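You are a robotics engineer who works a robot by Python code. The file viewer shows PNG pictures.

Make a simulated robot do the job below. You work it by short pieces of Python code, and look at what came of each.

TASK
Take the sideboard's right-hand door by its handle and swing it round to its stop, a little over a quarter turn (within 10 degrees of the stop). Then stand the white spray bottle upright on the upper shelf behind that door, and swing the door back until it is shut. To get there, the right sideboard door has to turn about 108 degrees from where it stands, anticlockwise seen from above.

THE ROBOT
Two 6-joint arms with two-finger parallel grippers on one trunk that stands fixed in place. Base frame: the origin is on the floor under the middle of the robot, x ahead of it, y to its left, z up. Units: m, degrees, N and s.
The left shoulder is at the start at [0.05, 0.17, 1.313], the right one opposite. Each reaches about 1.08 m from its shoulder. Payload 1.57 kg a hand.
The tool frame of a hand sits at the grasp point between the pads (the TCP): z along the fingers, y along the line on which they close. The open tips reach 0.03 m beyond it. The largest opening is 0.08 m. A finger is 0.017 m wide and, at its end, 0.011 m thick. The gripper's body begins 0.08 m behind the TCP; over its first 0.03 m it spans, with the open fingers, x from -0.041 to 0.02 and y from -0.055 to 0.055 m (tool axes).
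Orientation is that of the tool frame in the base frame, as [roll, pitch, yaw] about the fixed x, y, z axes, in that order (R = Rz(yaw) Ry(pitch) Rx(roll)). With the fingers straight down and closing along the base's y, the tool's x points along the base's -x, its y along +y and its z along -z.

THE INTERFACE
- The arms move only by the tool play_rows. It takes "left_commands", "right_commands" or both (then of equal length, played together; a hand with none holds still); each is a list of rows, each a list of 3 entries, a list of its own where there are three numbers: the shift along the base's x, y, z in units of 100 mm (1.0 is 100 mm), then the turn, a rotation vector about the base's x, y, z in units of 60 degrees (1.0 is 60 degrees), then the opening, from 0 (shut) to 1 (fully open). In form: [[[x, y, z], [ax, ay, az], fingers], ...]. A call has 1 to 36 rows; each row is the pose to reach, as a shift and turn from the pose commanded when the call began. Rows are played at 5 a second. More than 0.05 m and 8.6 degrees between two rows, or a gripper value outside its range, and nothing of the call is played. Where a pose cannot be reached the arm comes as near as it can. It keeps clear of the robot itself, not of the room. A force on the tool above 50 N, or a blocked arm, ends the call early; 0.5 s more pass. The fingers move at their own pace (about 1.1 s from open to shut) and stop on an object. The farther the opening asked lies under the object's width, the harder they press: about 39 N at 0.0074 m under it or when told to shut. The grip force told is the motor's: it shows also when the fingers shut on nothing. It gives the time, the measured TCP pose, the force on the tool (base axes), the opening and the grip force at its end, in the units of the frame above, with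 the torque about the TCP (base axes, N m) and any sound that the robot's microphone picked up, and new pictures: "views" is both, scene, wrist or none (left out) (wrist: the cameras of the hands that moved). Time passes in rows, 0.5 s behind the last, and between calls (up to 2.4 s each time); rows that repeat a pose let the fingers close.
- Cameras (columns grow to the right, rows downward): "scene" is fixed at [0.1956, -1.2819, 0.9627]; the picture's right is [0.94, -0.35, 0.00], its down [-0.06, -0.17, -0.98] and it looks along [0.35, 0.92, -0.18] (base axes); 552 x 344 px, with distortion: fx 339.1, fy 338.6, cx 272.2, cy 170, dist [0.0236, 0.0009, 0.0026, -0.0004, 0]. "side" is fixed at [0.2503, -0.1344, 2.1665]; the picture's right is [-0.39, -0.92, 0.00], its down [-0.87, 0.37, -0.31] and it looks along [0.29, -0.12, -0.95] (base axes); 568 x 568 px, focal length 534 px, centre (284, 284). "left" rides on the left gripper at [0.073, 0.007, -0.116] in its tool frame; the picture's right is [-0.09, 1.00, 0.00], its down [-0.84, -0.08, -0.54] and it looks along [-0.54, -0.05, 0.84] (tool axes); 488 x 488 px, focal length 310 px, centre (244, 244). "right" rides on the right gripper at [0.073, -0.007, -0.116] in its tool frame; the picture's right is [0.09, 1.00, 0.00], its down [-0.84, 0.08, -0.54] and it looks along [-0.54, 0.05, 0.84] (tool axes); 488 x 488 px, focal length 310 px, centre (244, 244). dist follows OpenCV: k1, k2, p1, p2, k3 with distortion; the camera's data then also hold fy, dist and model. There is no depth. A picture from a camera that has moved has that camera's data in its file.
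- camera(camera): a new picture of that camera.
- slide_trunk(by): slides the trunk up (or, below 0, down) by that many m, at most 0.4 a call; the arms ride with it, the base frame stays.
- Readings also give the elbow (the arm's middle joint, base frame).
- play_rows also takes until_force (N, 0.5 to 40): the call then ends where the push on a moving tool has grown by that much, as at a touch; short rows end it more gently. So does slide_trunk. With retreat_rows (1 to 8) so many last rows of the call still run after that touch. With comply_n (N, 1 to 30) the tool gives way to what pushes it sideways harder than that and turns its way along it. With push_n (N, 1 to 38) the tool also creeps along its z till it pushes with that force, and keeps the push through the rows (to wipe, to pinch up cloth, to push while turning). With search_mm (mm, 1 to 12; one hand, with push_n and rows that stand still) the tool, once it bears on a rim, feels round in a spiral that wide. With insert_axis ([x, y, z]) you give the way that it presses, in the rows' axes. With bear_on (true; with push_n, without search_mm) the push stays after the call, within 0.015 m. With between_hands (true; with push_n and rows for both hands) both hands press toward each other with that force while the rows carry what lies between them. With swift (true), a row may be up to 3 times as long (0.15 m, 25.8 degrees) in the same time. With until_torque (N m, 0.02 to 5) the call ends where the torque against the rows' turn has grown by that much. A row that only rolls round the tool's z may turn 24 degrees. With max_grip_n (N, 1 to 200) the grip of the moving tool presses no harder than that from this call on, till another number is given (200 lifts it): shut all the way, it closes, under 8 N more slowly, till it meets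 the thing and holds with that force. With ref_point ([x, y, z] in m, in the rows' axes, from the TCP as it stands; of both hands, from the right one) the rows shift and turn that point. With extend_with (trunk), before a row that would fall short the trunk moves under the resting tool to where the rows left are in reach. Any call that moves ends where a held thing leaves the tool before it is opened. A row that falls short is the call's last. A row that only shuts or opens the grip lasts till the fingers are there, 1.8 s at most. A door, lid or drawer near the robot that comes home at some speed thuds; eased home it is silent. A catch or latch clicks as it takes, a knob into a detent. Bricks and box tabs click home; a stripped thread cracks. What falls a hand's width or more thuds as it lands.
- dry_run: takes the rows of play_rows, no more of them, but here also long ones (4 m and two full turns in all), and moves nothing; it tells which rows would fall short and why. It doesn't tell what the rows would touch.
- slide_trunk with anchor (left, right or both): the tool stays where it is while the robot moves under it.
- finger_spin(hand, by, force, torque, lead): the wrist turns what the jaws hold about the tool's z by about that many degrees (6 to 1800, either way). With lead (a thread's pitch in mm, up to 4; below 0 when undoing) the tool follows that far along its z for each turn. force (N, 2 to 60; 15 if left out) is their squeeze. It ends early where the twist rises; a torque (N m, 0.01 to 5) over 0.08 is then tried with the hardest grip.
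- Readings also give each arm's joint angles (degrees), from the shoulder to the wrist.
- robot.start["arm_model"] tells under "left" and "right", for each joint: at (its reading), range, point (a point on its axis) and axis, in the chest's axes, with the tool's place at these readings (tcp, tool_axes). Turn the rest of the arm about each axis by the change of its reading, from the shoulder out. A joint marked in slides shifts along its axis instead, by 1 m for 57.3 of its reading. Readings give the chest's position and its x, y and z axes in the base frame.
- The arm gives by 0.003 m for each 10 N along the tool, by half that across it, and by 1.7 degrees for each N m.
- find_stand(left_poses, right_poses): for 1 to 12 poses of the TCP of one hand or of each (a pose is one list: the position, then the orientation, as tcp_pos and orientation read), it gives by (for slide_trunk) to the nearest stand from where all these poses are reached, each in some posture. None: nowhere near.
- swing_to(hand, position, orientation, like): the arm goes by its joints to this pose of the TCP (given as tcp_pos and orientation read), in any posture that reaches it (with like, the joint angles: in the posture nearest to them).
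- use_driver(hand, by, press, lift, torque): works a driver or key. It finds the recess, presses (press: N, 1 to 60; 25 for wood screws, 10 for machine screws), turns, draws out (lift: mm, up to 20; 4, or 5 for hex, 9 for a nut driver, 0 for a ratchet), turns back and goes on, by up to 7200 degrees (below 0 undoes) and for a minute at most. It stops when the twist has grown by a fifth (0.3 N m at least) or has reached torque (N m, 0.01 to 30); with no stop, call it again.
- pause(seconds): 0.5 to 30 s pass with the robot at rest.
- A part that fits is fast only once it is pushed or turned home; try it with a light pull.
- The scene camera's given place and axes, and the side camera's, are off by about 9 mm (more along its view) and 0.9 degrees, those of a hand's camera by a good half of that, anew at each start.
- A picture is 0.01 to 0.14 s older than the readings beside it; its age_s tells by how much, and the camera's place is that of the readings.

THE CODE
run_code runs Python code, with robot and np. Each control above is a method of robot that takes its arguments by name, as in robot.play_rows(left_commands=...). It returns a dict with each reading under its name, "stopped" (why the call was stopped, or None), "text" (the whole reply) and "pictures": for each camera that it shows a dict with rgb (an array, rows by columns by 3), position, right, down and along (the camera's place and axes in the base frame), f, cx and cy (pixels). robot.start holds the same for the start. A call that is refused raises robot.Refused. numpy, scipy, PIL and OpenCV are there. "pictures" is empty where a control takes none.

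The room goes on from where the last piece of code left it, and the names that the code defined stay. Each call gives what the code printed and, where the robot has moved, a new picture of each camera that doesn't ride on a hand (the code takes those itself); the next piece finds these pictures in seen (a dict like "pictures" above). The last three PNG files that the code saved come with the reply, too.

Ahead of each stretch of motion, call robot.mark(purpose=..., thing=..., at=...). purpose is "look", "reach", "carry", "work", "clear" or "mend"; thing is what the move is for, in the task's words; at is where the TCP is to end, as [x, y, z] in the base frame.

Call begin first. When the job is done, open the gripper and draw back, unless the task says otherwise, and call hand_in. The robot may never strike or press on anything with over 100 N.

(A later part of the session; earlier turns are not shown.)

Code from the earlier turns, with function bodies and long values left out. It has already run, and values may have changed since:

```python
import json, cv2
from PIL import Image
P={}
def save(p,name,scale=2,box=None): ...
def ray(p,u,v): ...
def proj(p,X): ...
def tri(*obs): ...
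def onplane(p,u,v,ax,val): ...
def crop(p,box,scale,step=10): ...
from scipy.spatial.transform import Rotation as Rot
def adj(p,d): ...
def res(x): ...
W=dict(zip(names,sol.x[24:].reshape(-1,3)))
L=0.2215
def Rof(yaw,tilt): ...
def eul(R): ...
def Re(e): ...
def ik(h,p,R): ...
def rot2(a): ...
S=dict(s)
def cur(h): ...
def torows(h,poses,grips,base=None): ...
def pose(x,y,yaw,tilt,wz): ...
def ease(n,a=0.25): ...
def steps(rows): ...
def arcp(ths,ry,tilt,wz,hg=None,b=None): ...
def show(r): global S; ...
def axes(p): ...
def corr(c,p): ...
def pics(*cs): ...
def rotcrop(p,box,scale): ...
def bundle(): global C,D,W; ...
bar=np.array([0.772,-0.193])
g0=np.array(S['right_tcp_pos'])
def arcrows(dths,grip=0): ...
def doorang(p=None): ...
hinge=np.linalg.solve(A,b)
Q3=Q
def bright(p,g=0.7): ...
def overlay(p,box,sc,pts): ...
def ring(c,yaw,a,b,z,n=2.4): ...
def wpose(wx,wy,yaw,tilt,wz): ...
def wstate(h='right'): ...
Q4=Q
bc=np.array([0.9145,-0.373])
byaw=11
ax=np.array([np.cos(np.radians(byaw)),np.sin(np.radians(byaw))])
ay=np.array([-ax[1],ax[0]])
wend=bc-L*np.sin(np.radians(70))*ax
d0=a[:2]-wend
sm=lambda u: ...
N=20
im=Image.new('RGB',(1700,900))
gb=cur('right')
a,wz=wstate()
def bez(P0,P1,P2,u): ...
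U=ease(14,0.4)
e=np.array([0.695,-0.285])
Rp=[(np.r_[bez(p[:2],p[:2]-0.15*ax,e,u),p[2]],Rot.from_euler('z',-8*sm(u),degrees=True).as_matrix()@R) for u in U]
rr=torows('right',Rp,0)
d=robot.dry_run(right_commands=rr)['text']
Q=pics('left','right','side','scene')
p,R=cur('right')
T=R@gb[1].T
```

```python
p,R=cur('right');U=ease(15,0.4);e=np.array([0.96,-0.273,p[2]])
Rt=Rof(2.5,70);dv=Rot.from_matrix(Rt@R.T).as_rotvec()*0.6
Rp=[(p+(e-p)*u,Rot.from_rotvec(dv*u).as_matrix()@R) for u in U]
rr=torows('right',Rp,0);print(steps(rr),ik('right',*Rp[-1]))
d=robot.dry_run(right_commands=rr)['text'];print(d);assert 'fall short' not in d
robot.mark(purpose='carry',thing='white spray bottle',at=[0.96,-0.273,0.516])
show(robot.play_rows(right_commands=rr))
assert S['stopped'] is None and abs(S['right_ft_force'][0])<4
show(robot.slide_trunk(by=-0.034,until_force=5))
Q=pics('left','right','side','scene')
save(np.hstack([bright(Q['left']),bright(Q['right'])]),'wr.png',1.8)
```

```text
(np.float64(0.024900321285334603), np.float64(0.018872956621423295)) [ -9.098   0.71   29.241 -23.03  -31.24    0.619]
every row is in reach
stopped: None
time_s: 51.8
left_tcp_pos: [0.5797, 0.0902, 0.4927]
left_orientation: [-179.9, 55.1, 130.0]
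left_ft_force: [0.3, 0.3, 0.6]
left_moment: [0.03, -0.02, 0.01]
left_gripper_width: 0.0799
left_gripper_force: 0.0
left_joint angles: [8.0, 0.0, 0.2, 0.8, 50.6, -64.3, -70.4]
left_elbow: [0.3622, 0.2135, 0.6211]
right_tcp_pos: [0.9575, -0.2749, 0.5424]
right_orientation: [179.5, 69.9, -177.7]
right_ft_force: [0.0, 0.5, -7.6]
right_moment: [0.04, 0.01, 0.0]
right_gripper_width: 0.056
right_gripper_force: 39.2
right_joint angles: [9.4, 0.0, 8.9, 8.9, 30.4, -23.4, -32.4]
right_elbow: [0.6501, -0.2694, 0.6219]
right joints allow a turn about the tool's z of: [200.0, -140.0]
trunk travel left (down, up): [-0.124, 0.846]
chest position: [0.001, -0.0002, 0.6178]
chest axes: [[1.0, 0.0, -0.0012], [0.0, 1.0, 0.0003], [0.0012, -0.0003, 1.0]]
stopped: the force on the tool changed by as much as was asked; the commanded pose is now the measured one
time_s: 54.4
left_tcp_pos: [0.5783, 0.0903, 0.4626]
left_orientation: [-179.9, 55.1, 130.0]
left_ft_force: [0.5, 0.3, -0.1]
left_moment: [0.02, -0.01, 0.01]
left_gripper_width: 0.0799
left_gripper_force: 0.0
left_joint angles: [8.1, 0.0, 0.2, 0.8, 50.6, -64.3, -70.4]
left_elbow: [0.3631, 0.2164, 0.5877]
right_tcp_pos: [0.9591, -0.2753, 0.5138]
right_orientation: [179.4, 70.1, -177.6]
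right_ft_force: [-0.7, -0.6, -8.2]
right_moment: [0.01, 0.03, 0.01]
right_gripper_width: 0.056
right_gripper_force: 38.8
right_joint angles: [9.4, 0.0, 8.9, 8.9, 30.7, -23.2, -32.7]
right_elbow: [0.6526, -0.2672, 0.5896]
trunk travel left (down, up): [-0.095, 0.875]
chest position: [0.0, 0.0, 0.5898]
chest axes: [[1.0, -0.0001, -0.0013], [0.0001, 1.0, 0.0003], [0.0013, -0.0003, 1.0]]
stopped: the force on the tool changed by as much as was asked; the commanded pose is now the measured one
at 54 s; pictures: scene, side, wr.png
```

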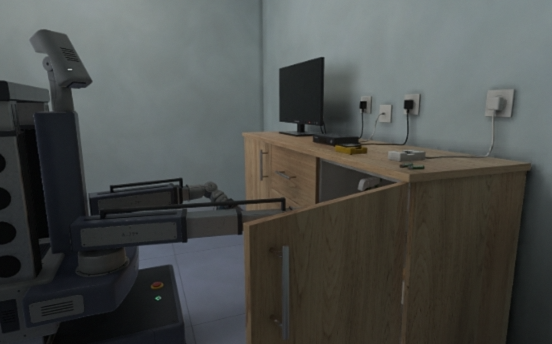

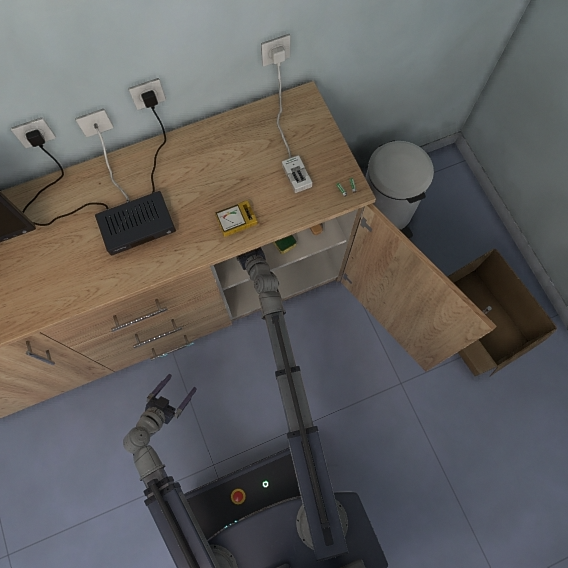

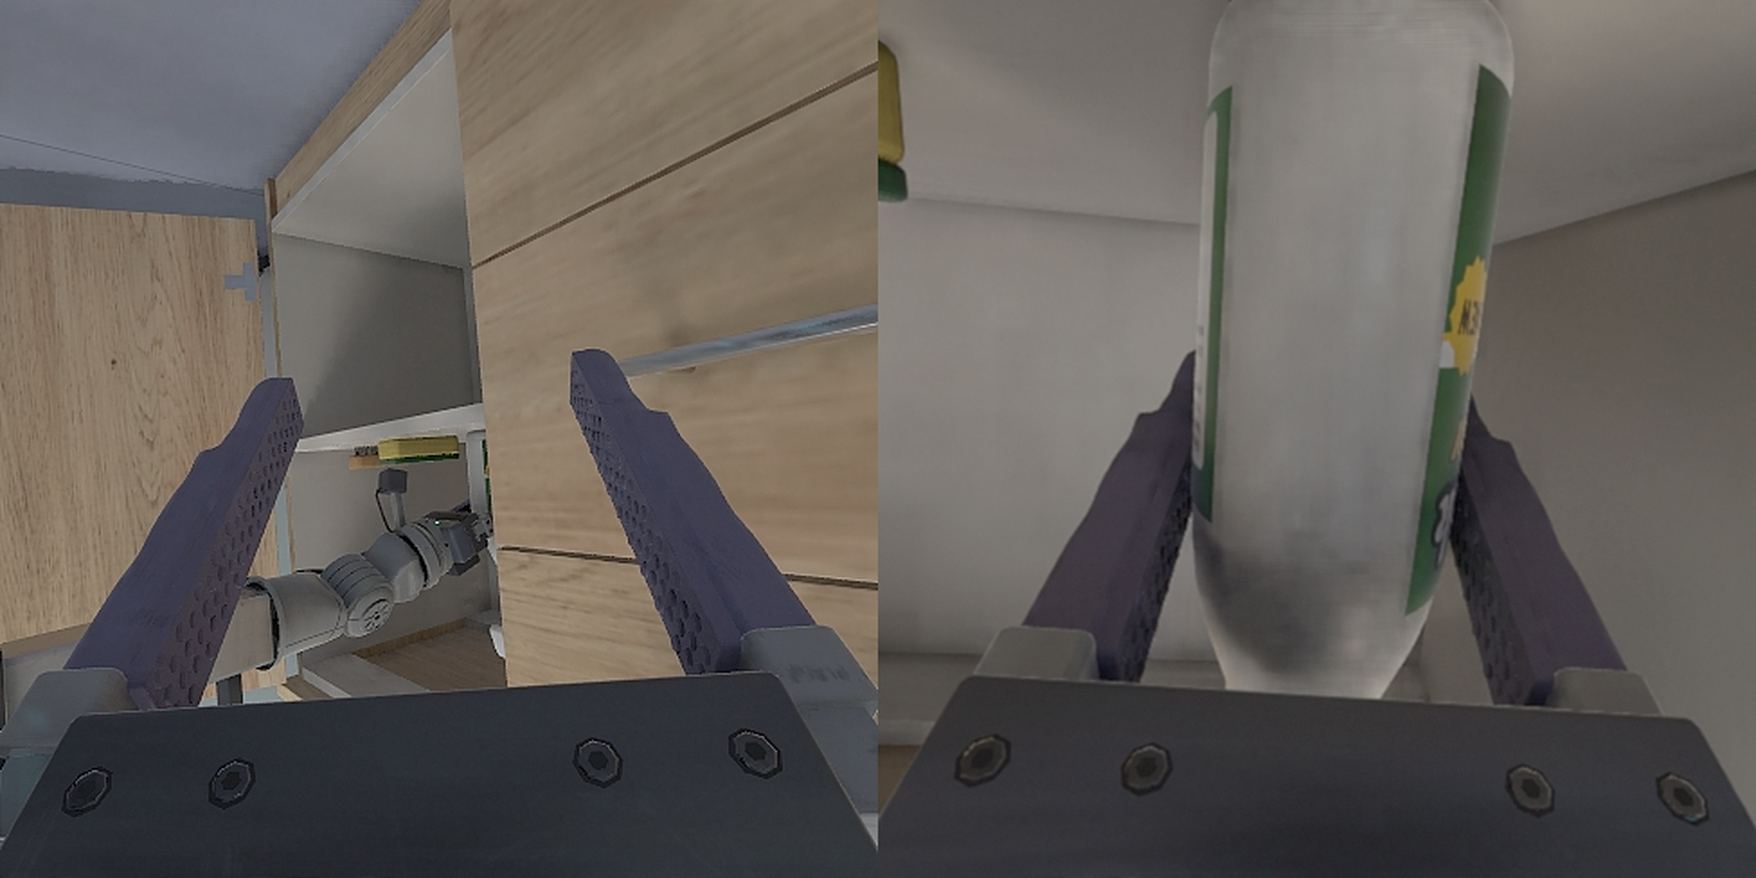

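```python
show(robot.slide_trunk(by=-0.002))
Q=pics('left','right')
crop(bright(Q['left']),(200,215,290,380),7).save('a.png')
```

```text
stopped: None
time_s: 55.0
left_tcp_pos: [0.579, 0.091, 0.4636]
left_orientation: [179.9, 55.0, 130.0]
left_ft_force: [0.0, 0.2, 0.0]
left_moment: [-0.02, 0.02, -0.03]
left_gripper_width: 0.0799
left_gripper_force: 0.1
left_joint angles: [8.1, 0.0, 0.2, 0.8, 50.5, -64.3, -70.3]
left_elbow: [0.3635, 0.2155, 0.5902]
right_tcp_pos: [0.9591, -0.2751, 0.5135]
right_orientation: [-180.0, 70.0, -177.1]
right_ft_force: [2.1, 1.0, 4.0]
right_moment: [-0.16, 0.16, 0.01]
right_gripper_width: 0.056
right_gripper_force: 39.2
right_joint angles: [9.3, 0.0, 8.9, 8.9, 30.1, -23.3, -32.2]
right_elbow: [0.6538, -0.27, 0.5891]
trunk travel left (down, up): [-0.093, 0.877]
chest position: [-0.0002, 0.0013, 0.5891]
chest axes: [[1.0, 0.0001, -0.0002], [-0.0001, 1.0, 0.0], [0.0002, 0.0, 1.0]]
at 55 s; pictures: scene, side, a.png
```

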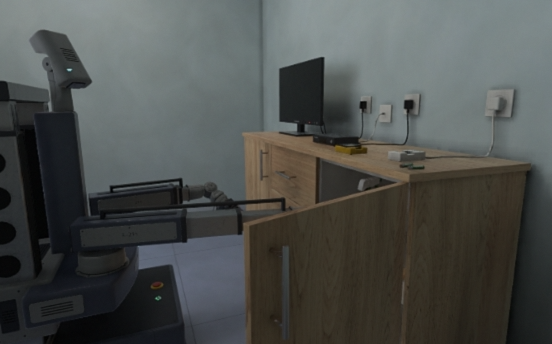

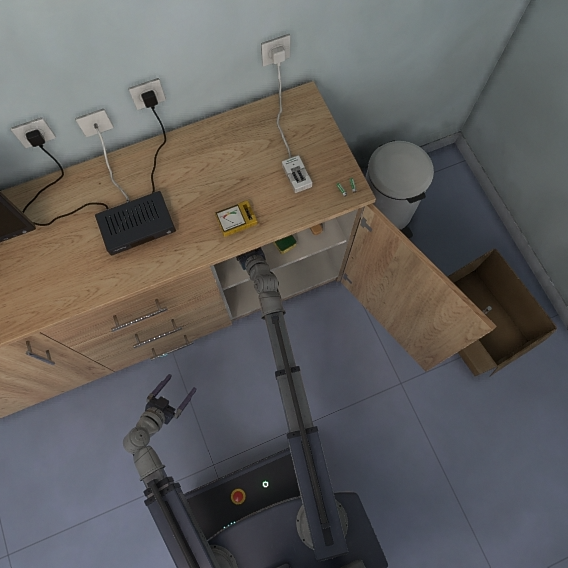

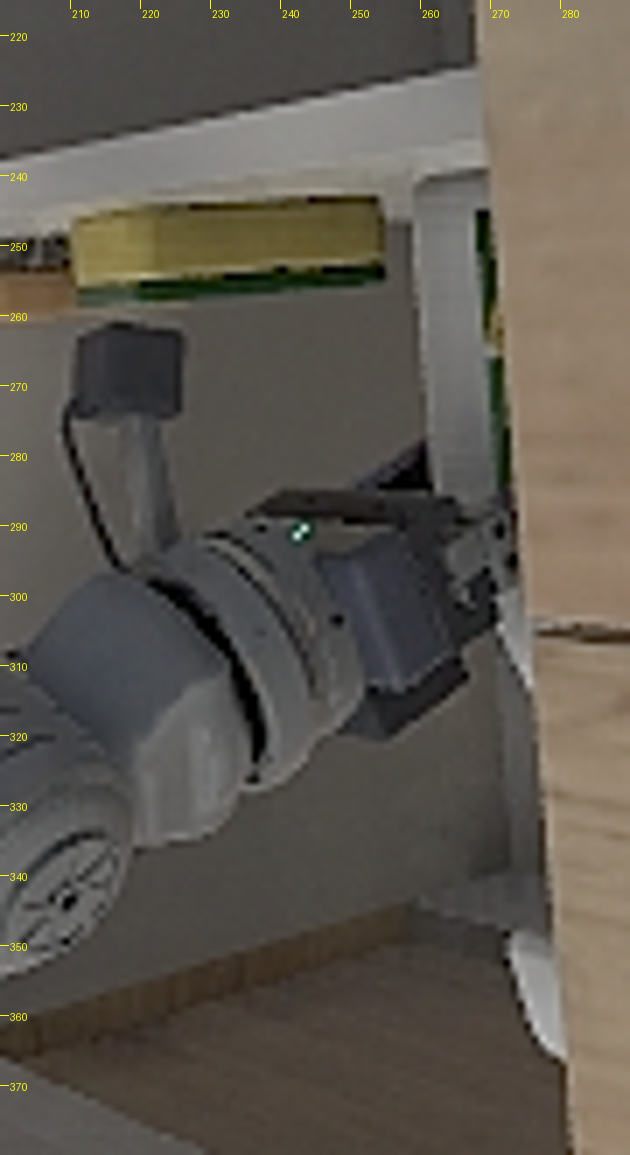

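```python
a,wz=wstate();print(a,wz)
p,R=cur('right');U=ease(14,0.4);dirv=np.array([np.cos(np.radians(a[2])),np.sin(np.radians(a[2])),0])
Rp=[(p,R)]+[(p-0.26*u*dirv,R) for u in U]
rr=torows('right',Rp,1);print(steps(rr),ik('right',*Rp[-1]))
d=robot.dry_run(right_commands=rr)['text'];print(d);assert 'fall short' not in d
robot.mark(purpose='clear',thing='white spray bottle',at=list(map(float,Rp[-1][0])))
show(robot.play_rows(right_commands=rr))
Q=pics('left','right','side','scene')
save(np.hstack([bright(Q['left'])[::-1,::-1],bright(Q['right'])[::-1,::-1]]),'wr.png',1.8)
c=np.array([0.9605,-0.275]);pts=ring(c,3,.0515,.028,.437)+ring(c,3,.0515,.028,.53)+ring(c,3,.015,.015,.63,2)
o=dict(Q['right']);o['rgb']=bright(o);overlay(o,(150,80,350,400),3,pts).save('a.png')
```

```text
[ 0.7512 -0.2856  2.9    70.    ] 0.5892574617466356
(np.float64(0.02618260801000897), np.float64(0.0)) [-16.259   0.459  42.041 -27.421 -45.45    0.589]
every row is in reach
stopped: None
time_s: 59.7
left_tcp_pos: [0.579, 0.0909, 0.4636]
left_orientation: [179.9, 55.0, 130.0]
left_ft_force: [-0.5, -0.9, 0.2]
left_moment: [-0.01, -0.01, 0.01]
left_gripper_width: 0.0799
left_gripper_force: 0.1
left_joint angles: [8.1, 0.0, 0.2, 0.8, 50.5, -64.3, -70.4]
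left_elbow: [0.3618, 0.2151, 0.5873]
right_tcp_pos: [0.6971, -0.2885, 0.5136]
right_orientation: [-179.7, 70.1, -177.0]
right_ft_force: [-0.9, 0.0, 0.1]
right_moment: [0.02, -0.02, 0.02]
right_gripper_width: 0.08
right_gripper_force: 0.1
right_joint angles: [16.1, 0.0, 1.7, 1.7, 41.8, -27.2, -45.3]
right_elbow: [0.3959, -0.2694, 0.5906]
right joints allow a turn about the tool's z of: [210.0, -120.0]
trunk travel left (down, up): [-0.095, 0.875]
chest position: [-0.0002, 0.0012, 0.5889]
chest axes: [[1.0, 0.0, -0.0002], [0.0, 1.0, 0.0001], [0.0002, -0.0001, 1.0]]
at 60 s; pictures: scene, side, wr.png, a.png
```

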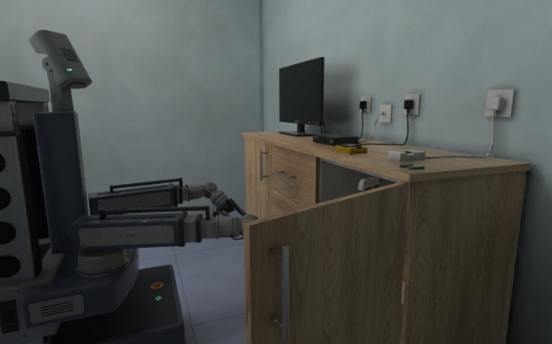

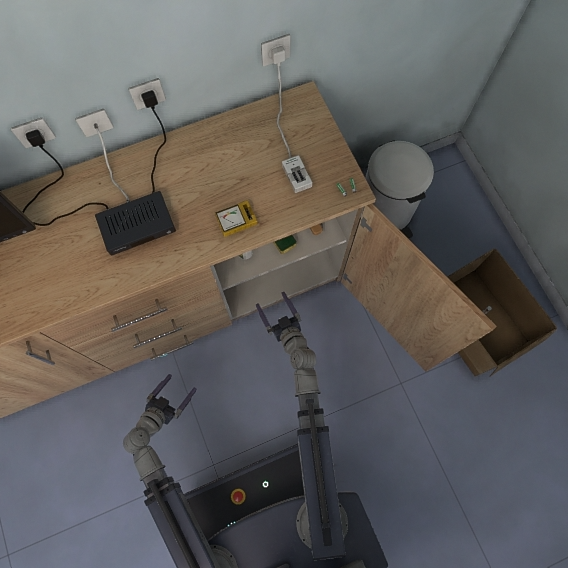

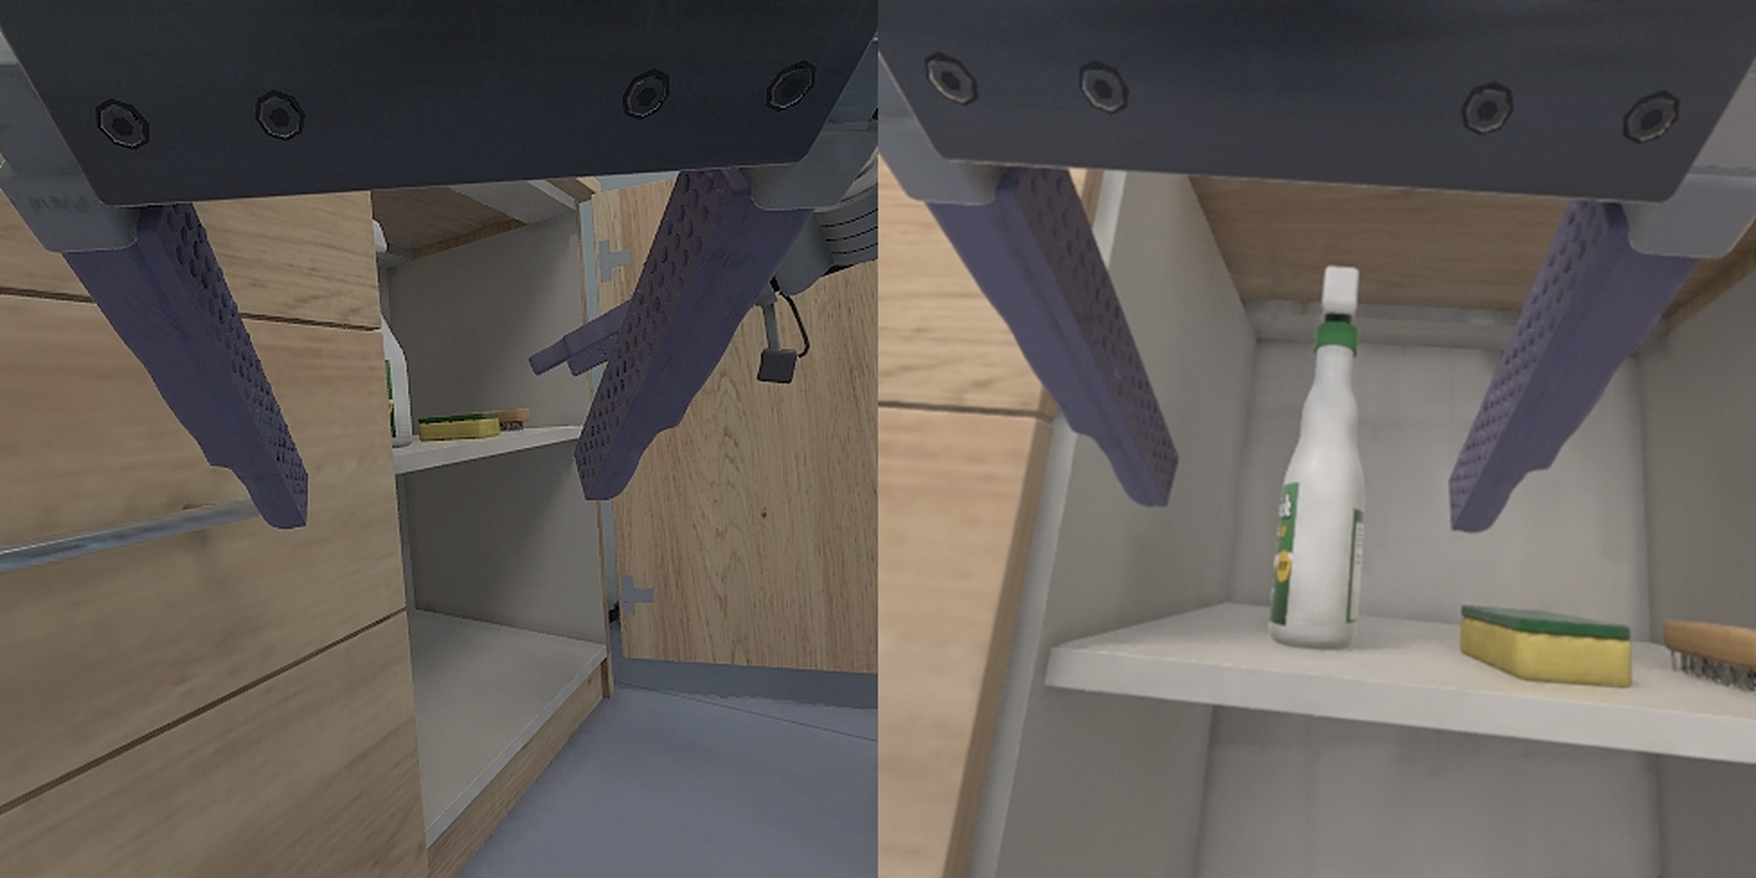

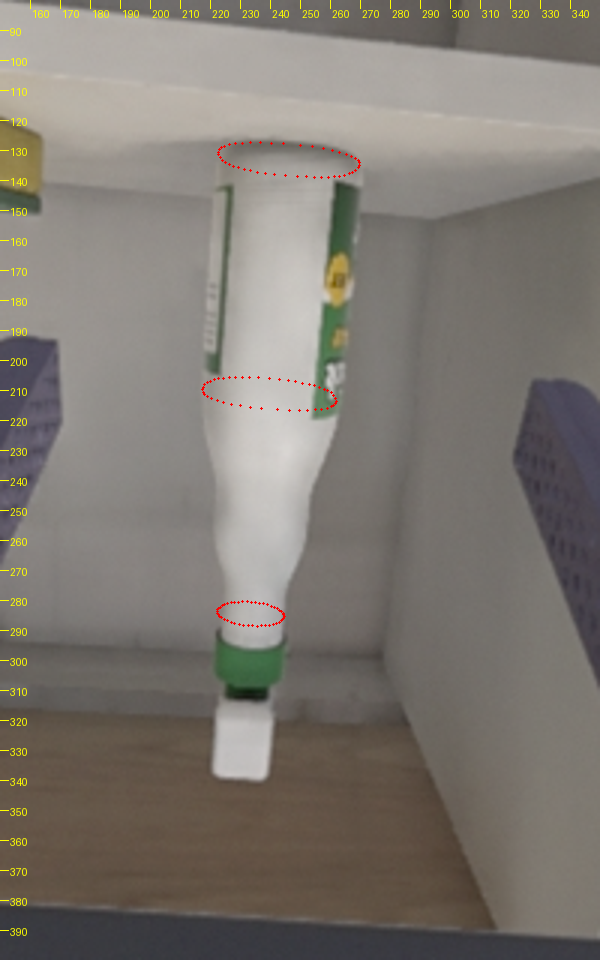

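```python
from scipy.interpolate import CubicSpline
dif=np.abs(cv2.GaussianBlur(Q['scene']['rgb'][225:340,246:310].astype(float),(3,3),0)-cv2.GaussianBlur(Q4['scene']['rgb'][225:340,246:310].astype(float),(3,3),0));print('door diff',dif.mean(),dif.max())
TH=107.4
def handpts(p,R,op):
    pts=[]
    for z in np.linspace(-.08,.03,12):
        for x in(-.0085,.0085):
            for y in(op/2,op/2+.015): pts+=[[x,y,z],[x,-y,z]]
    for z in(-.08,-.11):
        for x in np.linspace(-.041,.02,4):
            for y in np.linspace(-.055,.055,7): pts.append([x,y,z])
    for d in np.array(np.meshgrid([-1,1],[-1,1],[-1,1])).reshape(3,-1).T: pts.append(np.array([.08,-.007,-.125])+d*.02)
    return p+np.array(pts)@R.T
def clear(p,R,op):
    X=handpts(p,R,op);q=np.c_[(X[:,:2]-hinge)@rot2(TH)+hinge,X[:,2]]
    lo,hi=np.array([.81,-.638,.07]),np.array([.829,-.147,.779])
    dd=np.linalg.norm(np.maximum(0,np.maximum(lo-q,q-hi)),axis=1).min()
    db=(np.linalg.norm(np.c_[q[:,:2]-bar,np.maximum(0,q[:,2]-.741)],axis=1)-.006).min()
    return round(dd,3),round(db,3)
gx=np.array([0.3989,-0.8125]);fw=np.array([np.cos(np.radians(97.3)),np.sin(np.radians(97.3))])
def plan(a,wz,N=30):
    w0=a[:2];we=gx-fw*L*np.sin(np.radians(23.1))
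    K=np.array([[*w0,a[2],a[3]],[0.345,-0.55,28,52],[0.235,-0.79,60,32],[0.255,-0.925,85,24],[*(we-0.058*fw+[-0.075,-0.008]),95,23.1],[*(we-0.052*fw),97.3,23.1]])
    t=np.r_[0,np.cumsum(np.linalg.norm(np.diff(K[:,:2],axis=0),axis=1))];t/=t[-1]
    cs=CubicSpline(t,K,bc_type='natural');U=ease(N,0.3)
    return [wpose(*cs(u),wz) for u in U],1-0.55*np.minimum(1,U*1.6)
Rp,G=plan(wstate()[0],0.913)
for (p,R),g in zip(Rp,G): print(p,ik('right',p,R)[:5],clear(p,R,g*.08))
```

```text
door diff 0.45783797554347827 2.75
[ 0.6952 -0.2902  0.8369] [-16.677   0.456  42.627 -27.826 -46.144] (np.float64(0.296), np.float64(0.5))
[ 0.6897 -0.2956  0.8349] [-17.852   0.454  44.41  -29.569 -48.399] (np.float64(0.293), np.float64(0.491))
[ 0.6805 -0.3046  0.8317] [-19.788   0.451  46.856 -32.482 -51.669] (np.float64(0.288), np.float64(0.476))
[ 0.6678 -0.3168  0.8272] [-22.454   0.448  49.439 -36.543 -55.486] (np.float64(0.281), np.float64(0.456))
[ 0.6517 -0.332   0.8218] [-25.776   0.446  51.729 -41.65  -59.481] (np.float64(0.272), np.float64(0.432))
[ 0.6325 -0.35    0.8156] [-29.649   0.445  53.464 -47.634 -63.467] (np.float64(0.262), np.float64(0.404))
[ 0.6104 -0.3702  0.8086] [-33.928   0.446  54.518 -54.258 -67.394] (np.float64(0.252), np.float64(0.373))
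[ 0.586  -0.3921  0.8012] [-38.43    0.45   54.857 -61.224 -71.28 ] (np.float64(0.237), np.float64(0.34))
[ 0.5598 -0.4153  0.7936] [-42.963   0.457  54.502 -68.213 -75.173] (np.float64(0.218), np.float64(0.307))
[ 0.5324 -0.4393  0.7858] [-47.361   0.466  53.508 -74.951 -79.128] (np.float64(0.199), np.float64(0.275))
[ 0.5039 -0.4639  0.7779] [-51.57    0.478  51.916 -81.315 -83.252] (np.float64(0.18), np.float64(0.245))
[ 0.4744 -0.4893  0.77  ] [-55.566   0.492  49.745 -87.23  -87.657] (np.float64(0.16), np.float64(0.218))
[ 0.4443 -0.5158  0.7622] [-59.313   0.508  47.025 -92.649 -92.465] (np.float64(0.136), np.float64(0.194))
[ 0.414  -0.5435  0.7545] [-62.765   0.527  43.782 -97.533 -97.789] (np.float64(0.11), np.float64(0.174))
[ 0.384  -0.5728  0.747 ] [ -65.879    0.549   40.038 -101.836 -103.718] (np.float64(0.09), np.float64(0.156))
[ 0.355  -0.604   0.7399] [ -68.62     0.574   35.824 -105.508 -110.324] (np.float64(0.074), np.float64(0.135))
[ 0.3274 -0.6378  0.7333] [ -70.96     0.602   31.191 -108.498 -117.658] (np.float64(0.051), np.float64(0.116))
[ 0.302  -0.6745  0.7272] [ -72.884    0.634   26.215 -110.761 -125.751] (np.float64(0.028), np.float64(0.103))
[ 0.2796 -0.7148  0.7216] [ -74.378    0.67    21.026 -112.247 -134.567] (np.float64(0.028), np.float64(0.099))
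[ 0.2631 -0.757   0.7169] [ -75.32     0.707   16.058 -112.882 -143.488] (np.float64(0.036), np.float64(0.1))
[ 0.2561 -0.7979  0.7132] [ -75.552    0.745   11.878 -112.821 -151.529] (np.float64(0.044), np.float64(0.101))
[ 0.2619 -0.833   0.7108] [ -74.954    0.779    8.878 -112.475 -157.774] (np.float64(0.053), np.float64(0.096))
[ 0.281  -0.8582  0.7096] [ -73.54     0.809    7.192 -112.265 -161.58 ] (np.float64(0.057), np.float64(0.082))
[ 0.3076 -0.8726  0.7093] [ -71.703    0.831    6.473 -112.241 -163.313] (np.float64(0.061), np.float64(0.064))
[ 0.3351 -0.8777  0.7093] [ -69.829    0.846    6.362 -112.253 -163.596] (np.float64(0.067), np.float64(0.047))
[ 0.3593 -0.8761  0.7093] [ -68.151    0.853    6.579 -112.196 -163.023] (np.float64(0.068), np.float64(0.035))
[ 0.379  -0.8718  0.7093] [ -66.764    0.857    6.901 -112.102 -162.167] (np.float64(0.066), np.float64(0.031))
[ 0.3936 -0.8677  0.7093] [ -65.734    0.86     7.187 -112.014 -161.406] (np.float64(0.064), np.float64(0.029))
[ 0.4025 -0.865   0.7093] [ -65.103    0.861    7.371 -111.954 -160.914] (np.float64(0.064), np.float64(0.03))
[ 0.4055 -0.8641  0.7093] [ -64.889    0.861    7.433 -111.934 -160.747] (np.float64(0.064), np.float64(0.031))
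at 60 s; pictures: none, as the robot has not moved
```

```python
def plan(a,wz,N=34):
    w0=a[:2];we=gx-fw*L*np.sin(np.radians(23.1))
    K=np.array([[*w0,a[2],a[3]],[0.33,-0.54,27,52],[0.215,-0.785,57,32],[0.24,-0.925,83,24],[*(we-0.06*fw+[-0.075,-0.008]),94,23.1],[*(we-0.052*fw+[-0.006,0]),97.3,23.1],[*(we-0.028*fw),97.3,23.1],[*we,97.3,23.1]])
    t=np.r_[0,np.cumsum(np.linalg.norm(np.diff(K[:,:2],axis=0),axis=1)*[1,1,1.1,1.25,1.5,1.8,1.8])];t/=t[-1]
    cs=CubicSpline(t,K,bc_type='natural');U=ease(N,0.22)
    return [wpose(*cs(u),wz) for u in U],1-0.55*np.minimum(1,U*1.8)
Rp,G=plan(wstate()[0],0.913)
cl=np.array([clear(p,R,g*.08) for (p,R),g in zip(Rp,G)]);print(cl.T,steps(torows('right',Rp,G,base=wpose(*wstate()[0],0.913))),min(ik('right',*q)[3] for q in Rp),max(ik('right',*q)[1] for q in Rp))
assert cl[:27].min()>0.028 and cl[:,0].min()>0.008 and cl[:,1].min()>0.008
robot.mark(purpose='reach',thing="handle of the sideboard's right-hand door",at=[*map(float,gx),0.709])
show(robot.slide_trunk(by=0.323))
assert S['stopped'] is None
a,wz=wstate();print(a,wz)
Rp,G=plan(a,wz)
rr=torows('right',Rp,G);print(steps(rr))
d=robot.dry_run(right_commands=rr)['text'];print(d);assert 'fall short' not in d
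show(robot.play_rows(right_commands=rr))
Q=pics('right','scene')
save(np.hstack([Q3['right']['rgb'],Q['right']['rgb']]),'wr.png',1.6)
```

```text
[[0.296 0.293 0.288 0.281 0.272 0.263 0.253 0.236 0.218 0.199 0.18  0.16
  0.135 0.116 0.093 0.071 0.05  0.043 0.043 0.047 0.055 0.062 0.065 0.064
  0.065 0.07  0.072 0.069 0.06  0.045 0.031 0.021 0.015 0.013]
 [0.499 0.489 0.472 0.45  0.423 0.393 0.361 0.329 0.298 0.268 0.242 0.219
  0.198 0.177 0.154 0.136 0.123 0.116 0.114 0.113 0.111 0.107 0.097 0.082
  0.064 0.047 0.038 0.034 0.026 0.016 0.011 0.011 0.011 0.011]] (np.float64(0.04305301855476115), np.float64(6.902101149835348)) -112.597 0.863
stopped: None
time_s: 63.7
left_tcp_pos: [0.5788, 0.0894, 0.786]
left_orientation: [179.9, 55.0, 130.0]
left_ft_force: [-0.1, 0.1, 0.1]
left_moment: [0.01, -0.02, -0.05]
left_gripper_width: 0.0799
left_gripper_force: 0.1
left_joint angles: [8.0, 0.0, 0.2, 0.8, 50.4, -64.3, -70.3]
left_elbow: [0.3623, 0.2127, 0.9133]
right_tcp_pos: [0.6979, -0.2901, 0.8373]
right_orientation: [179.0, 69.9, -178.1]
right_ft_force: [-0.1, -1.1, -0.2]
right_moment: [0.0, 0.0, -0.05]
right_gripper_width: 0.08
right_gripper_force: 0.1
right_joint angles: [16.3, 0.0, 1.7, 1.7, 41.9, -27.5, -45.0]
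right_elbow: [0.3976, -0.2709, 0.9128]
trunk travel left (down, up): [-0.418, 0.552]
chest position: [-0.0003, 0.0, 0.9119]
chest axes: [[1.0, 0.0, -0.0001], [0.0, 1.0, 0.0001], [0.0001, -0.0001, 1.0]]
[ 0.4902 -0.3009  2.8391 69.9032] 0.9134090288112314
(np.float64(0.04298610211441404), np.float64(6.889774766891208))
every row is in reach
stopped: None
time_s: 70.8
left_tcp_pos: [0.5771, 0.0898, 0.7857]
left_orientation: [179.9, 55.0, 130.0]
left_ft_force: [0.2, 0.2, -0.9]
left_moment: [0.03, 0.01, 0.02]
left_gripper_width: 0.0799
left_gripper_force: 0.0
left_joint angles: [8.1, 0.0, 0.2, 0.8, 50.5, -64.3, -70.3]
left_elbow: [0.3623, 0.2127, 0.9133]
right_tcp_pos: [0.3997, -0.8116, 0.7097]
right_orientation: [180.0, 23.2, -82.6]
right_ft_force: [-0.1, -0.4, 0.8]
right_moment: [-0.02, -0.03, -0.01]
right_gripper_width: 0.035
right_gripper_force: 0.1
right_joint angles: [63.6, 0.0, 11.8, 11.8, 7.9, -111.9, -159.5]
right_elbow: [0.3673, -0.8088, 0.9128]
right joints allow a turn about the tool's z of: [330.0, -10.0]
trunk travel left (down, up): [-0.418, 0.552]
chest position: [0.0002, -0.0006, 0.9122]
chest axes: [[1.0, 0.0, -0.0001], [0.0, 1.0, 0.001], [0.0001, -0.001, 1.0]]
at 71 s; pictures: scene, side, wr.png
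```

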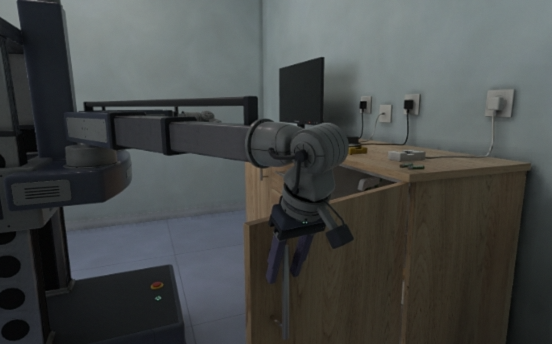

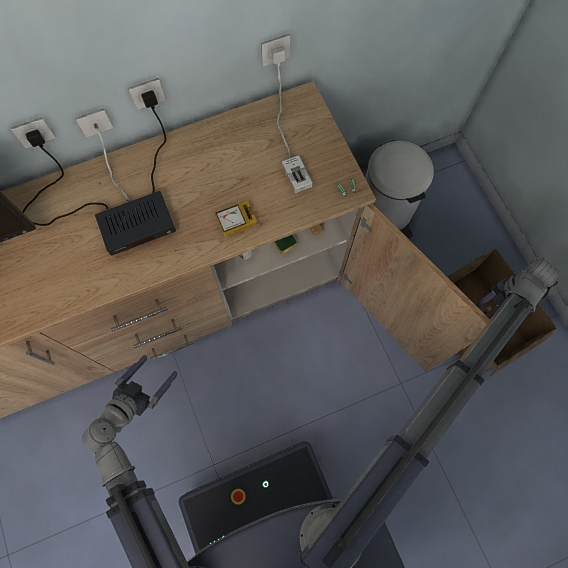

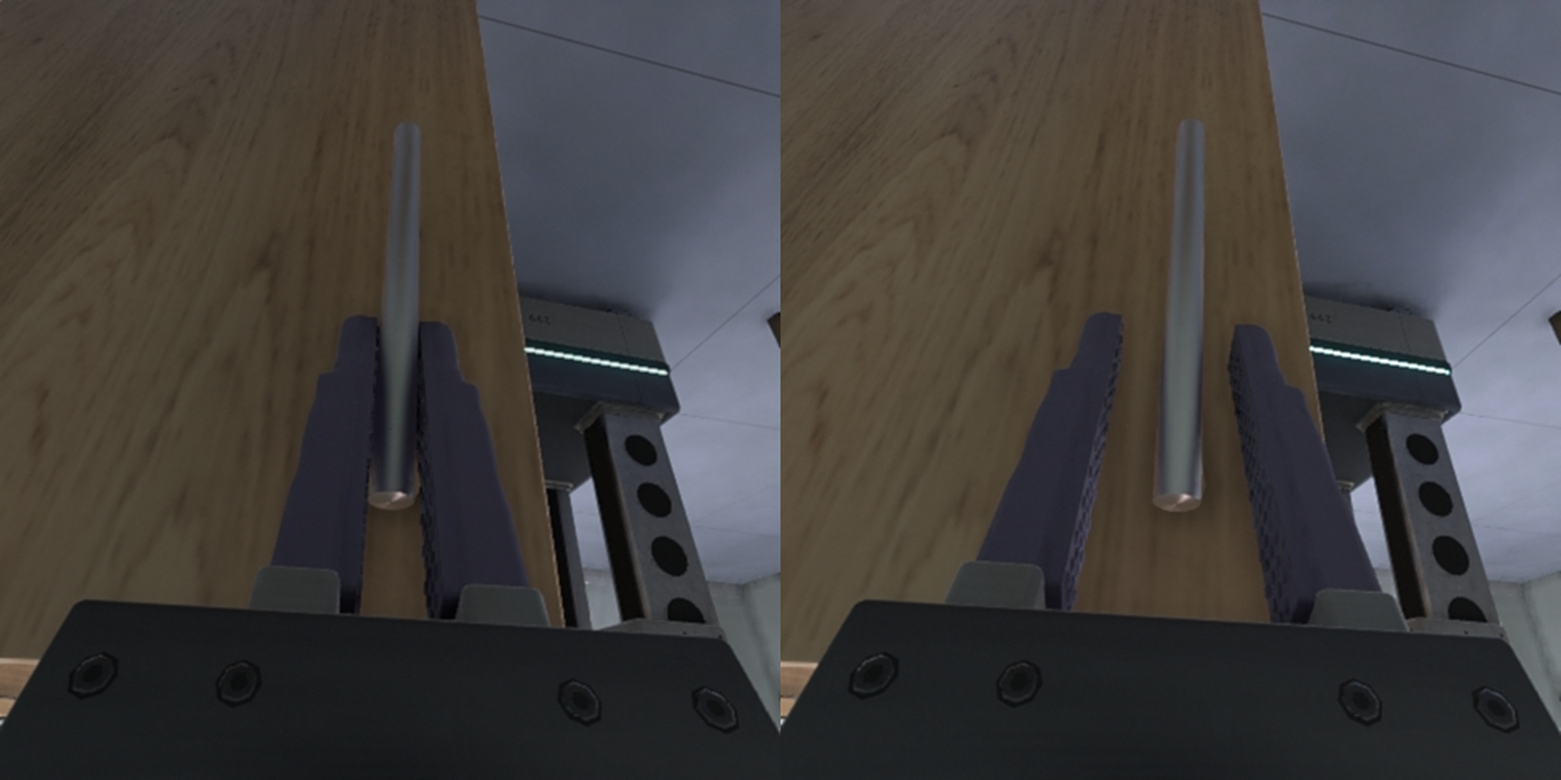

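```python
p,R=cur('right');pc=p+0.0014*R[:,1];pc[2]=p[2]
th,r=doorang(pc);print(th,r)
Rp=[(pc,R),(pc,R)];G=[0.45,0]
for u in ease(34,0.2):
    t=(3-th)*u
    Rp.append((np.r_[hinge+rot2(t)@(pc[:2]-hinge)*(1+u*(0.4494-r)/r),p[2]],Rot.from_euler('z',t,degrees=True).as_matrix()@R));G.append(0)
rr=torows('right',Rp,G);print(steps(rr))
d=robot.dry_run(right_commands=rr)['text'];print(d);assert 'fall short' not in d
robot.mark(purpose='work',thing="the sideboard's right-hand door",at=list(map(float,g0)))
show(robot.play_rows(right_commands=rr));print(doorang())
Q=pics('left','right')
save(np.hstack([Q['left']['rgb'],Q['right']['rgb']]),'wr.png',1.6)
```

```text
107.22496712632433 0.44866005235587303
(np.float64(0.028119864286775344), np.float64(3.586718562489043))
every row is in reach
stopped: None
time_s: 78.6
left_tcp_pos: [0.5781, 0.0911, 0.786]
left_orientation: [179.9, 55.0, 130.0]
left_ft_force: [1.2, -0.3, -0.1]
left_moment: [0.01, 0.0, 0.03]
left_gripper_width: 0.0799
left_gripper_force: 0.0
left_joint angles: [8.1, 0.0, 0.2, 0.8, 50.5, -64.3, -70.3]
left_elbow: [0.3623, 0.2127, 0.9133]
right_tcp_pos: [0.7508, -0.1952, 0.7094]
right_orientation: [-179.9, 22.9, 173.0]
right_ft_force: [9.6, -6.4, 5.8]
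right_moment: [-0.05, 0.24, -0.16]
right_gripper_width: 0.0117
right_gripper_force: 38.9
right_joint angles: [1.4, 0.0, 6.2, 6.2, -2.4, -67.1, 6.2]
right_elbow: [0.5627, -0.184, 0.9137]
right joints allow a turn about the tool's z of: [160.0, -170.0]
trunk travel left (down, up): [-0.418, 0.552]
chest position: [0.0008, -0.0005, 0.9125]
chest axes: [[1.0, 0.0, -0.0006], [0.0, 1.0, 0.0002], [0.0006, -0.0002, 1.0]]
(np.float64(2.664049148170255), np.float64(0.4492051257939309))
at 79 s; pictures: scene, side, wr.png
```

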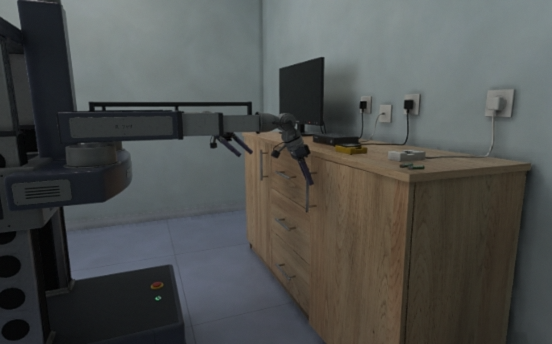

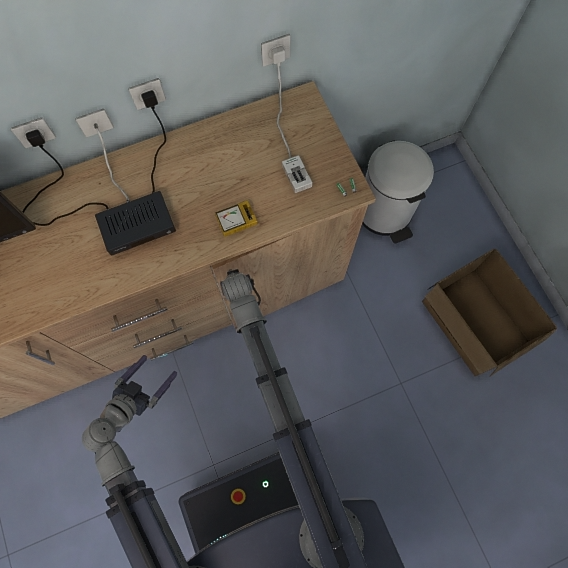

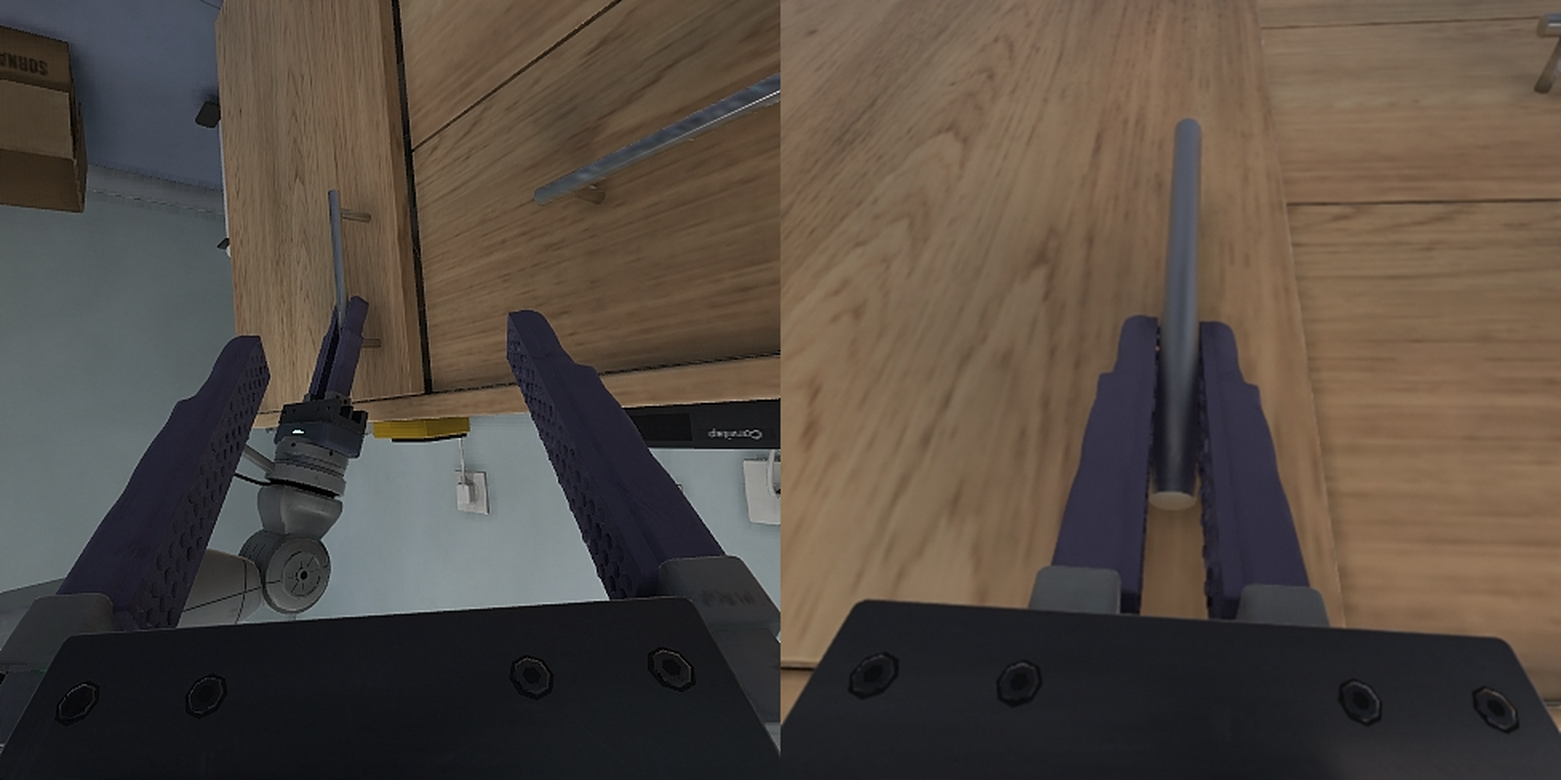

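```python
p,R=cur('right');th,r=doorang();Rp=[]
for u in np.linspace(0,1,10)[1:]:
    t=-3.4*u
    Rp.append((np.r_[hinge+rot2(t)@(p[:2]-hinge)*(1-u*0.0006/r),p[2]],Rot.from_euler('z',t,degrees=True).as_matrix()@R))
rr=torows('right',Rp,0);print(steps(rr))
show(robot.play_rows(right_commands=rr,until_force=14));print(doorang())
Q=pics('left','right')
save(np.hstack([Q['left']['rgb'],Q['right']['rgb']]),'wr.png',1.6)
```

```text
(np.float64(0.0029623438490209955), np.float64(0.3777777777777798))
stopped: None
time_s: 80.6
left_tcp_pos: [0.5777, 0.091, 0.786]
left_orientation: [179.9, 55.0, 130.0]
left_ft_force: [-0.4, 0.7, 0.4]
left_moment: [-0.02, 0.02, -0.02]
left_gripper_width: 0.0799
left_gripper_force: 0.1
left_joint angles: [8.1, 0.0, 0.2, 0.8, 50.5, -64.3, -70.3]
left_elbow: [0.363, 0.2141, 0.9137]
right_tcp_pos: [0.7733, -0.1937, 0.7095]
right_orientation: [-179.9, 22.9, 170.0]
right_ft_force: [-4.6, -5.8, 0.0]
right_moment: [-0.03, 0.05, 0.09]
right_gripper_width: 0.0117
right_gripper_force: 39.0
right_joint angles: [0.7, 0.0, 6.8, 6.8, -3.9, -67.3, 10.1]
right_elbow: [0.588, -0.1778, 0.9118]
right joints allow a turn about the tool's z of: [160.0, -180.0]
trunk travel left (down, up): [-0.418, 0.552]
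chest position: [0.0003, -0.0006, 0.9123]
chest axes: [[1.0, -0.0001, -0.0003], [0.0001, 1.0, 0.0004], [0.0003, -0.0004, 1.0]]
heard: click
(np.float64(-0.21270799938425283), np.float64(0.44814870709113724))
at 81 s; pictures: scene, side, wr.png
```

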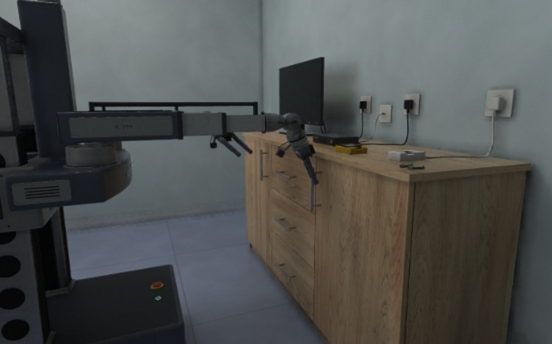

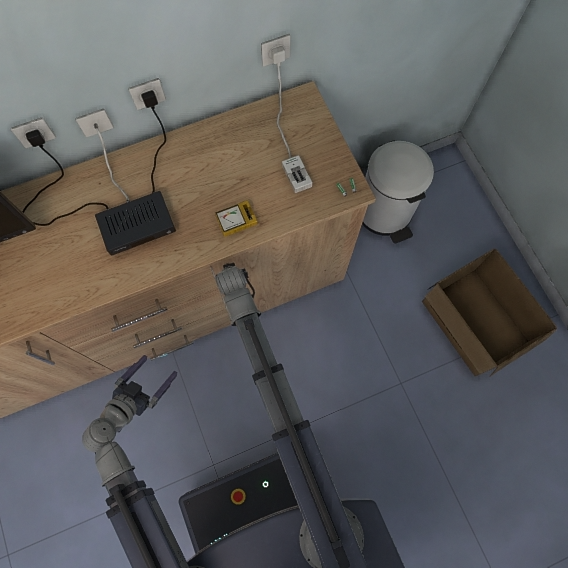

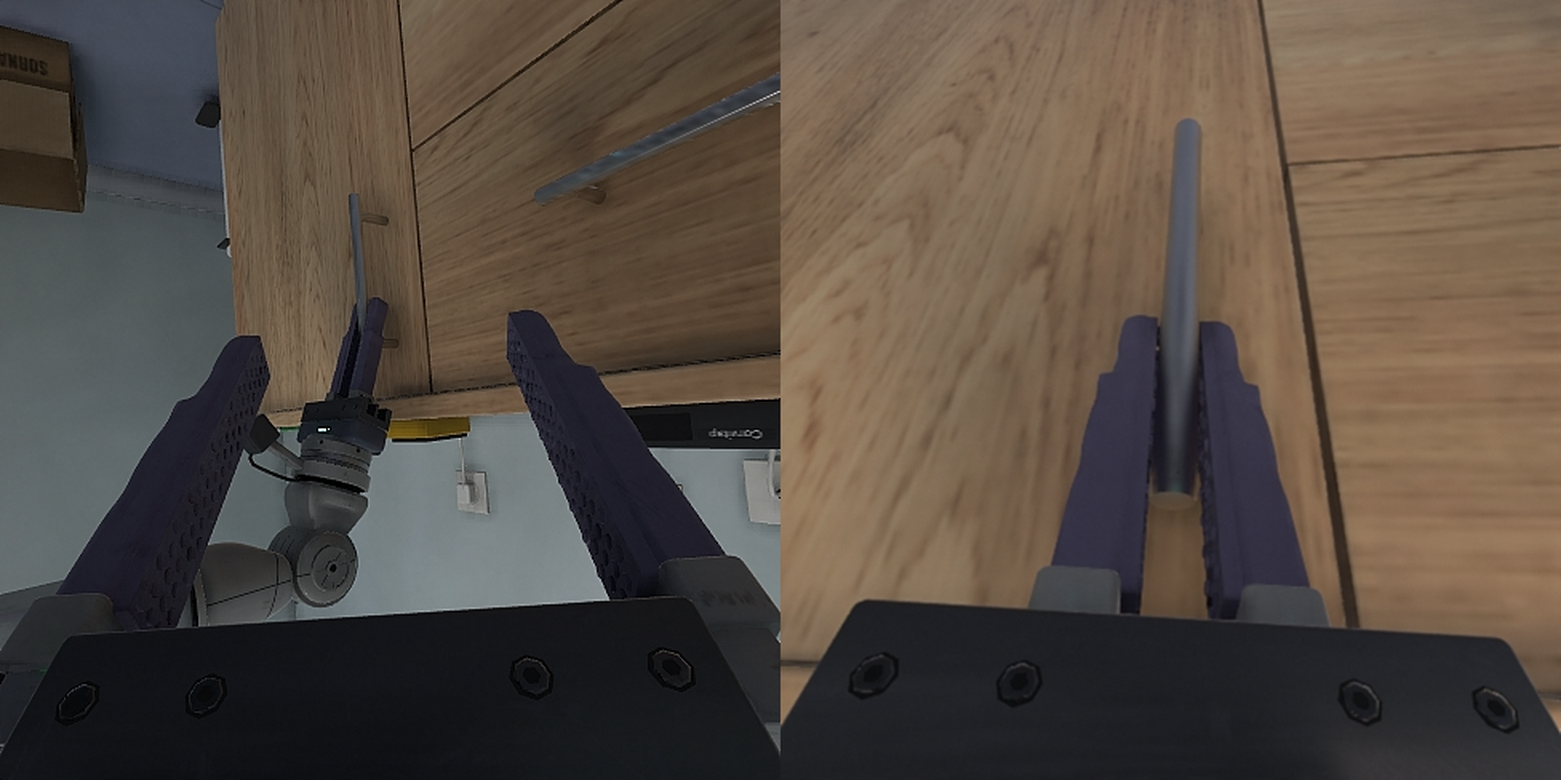

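```python
p,R=cur('right');U=ease(9,0.4);dirv=np.array([np.cos(np.radians(-10)),np.sin(np.radians(-10)),0])
Rp=[(p,R)]+[(p-0.15*u*dirv+np.array([0,-0.04,0])*u*u,R) for u in U]
rr=torows('right',Rp,[0.45]+list(0.45+0.55*U))
d=robot.dry_run(right_commands=rr)['text'];print(d);assert 'fall short' not in d
robot.mark(purpose='clear',thing="handle of the sideboard's right-hand door",at=list(map(float,Rp[-1][0])))
show(robot.play_rows(right_commands=rr))
Q=pics('left','right','side','scene')
im=Image.new('RGB',(1600,1400))
for i,X in enumerate((P,Q)):
    im.paste(crop(X['side'],(190,120,390,335),4),(800*i,0));im.paste(crop(X['scene'],(270,125,430,230),5),(800*i,870))
im.save('a.png')
```

```text
every row is in reach
stopped: None
time_s: 85.0
left_tcp_pos: [0.5778, 0.0913, 0.7861]
left_orientation: [179.9, 55.0, 130.0]
left_ft_force: [-0.2, -0.5, 0.4]
left_moment: [0.03, 0.0, 0.03]
left_gripper_width: 0.0799
left_gripper_force: 0.0
left_joint angles: [8.1, 0.0, 0.2, 0.8, 50.5, -64.3, -70.3]
left_elbow: [0.3633, 0.2139, 0.9136]
right_tcp_pos: [0.6283, -0.2079, 0.7094]
right_orientation: [179.9, 23.1, 169.9]
right_ft_force: [-0.7, -0.2, 0.1]
right_moment: [0.02, 0.0, 0.01]
right_gripper_width: 0.0788
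right_gripper_force: 0.0
right_joint angles: [2.6, 0.0, 2.7, 2.7, -3.1, -67.0, 8.0]
right_elbow: [0.4415, -0.1873, 0.9127]
right joints allow a turn about the tool's z of: [160.0, -180.0]
trunk travel left (down, up): [-0.418, 0.552]
chest position: [0.0004, -0.0003, 0.9124]
chest axes: [[1.0, 0.0, -0.0002], [0.0, 1.0, 0.0], [0.0002, 0.0, 1.0]]
at 85 s; pictures: scene, side, a.png
```

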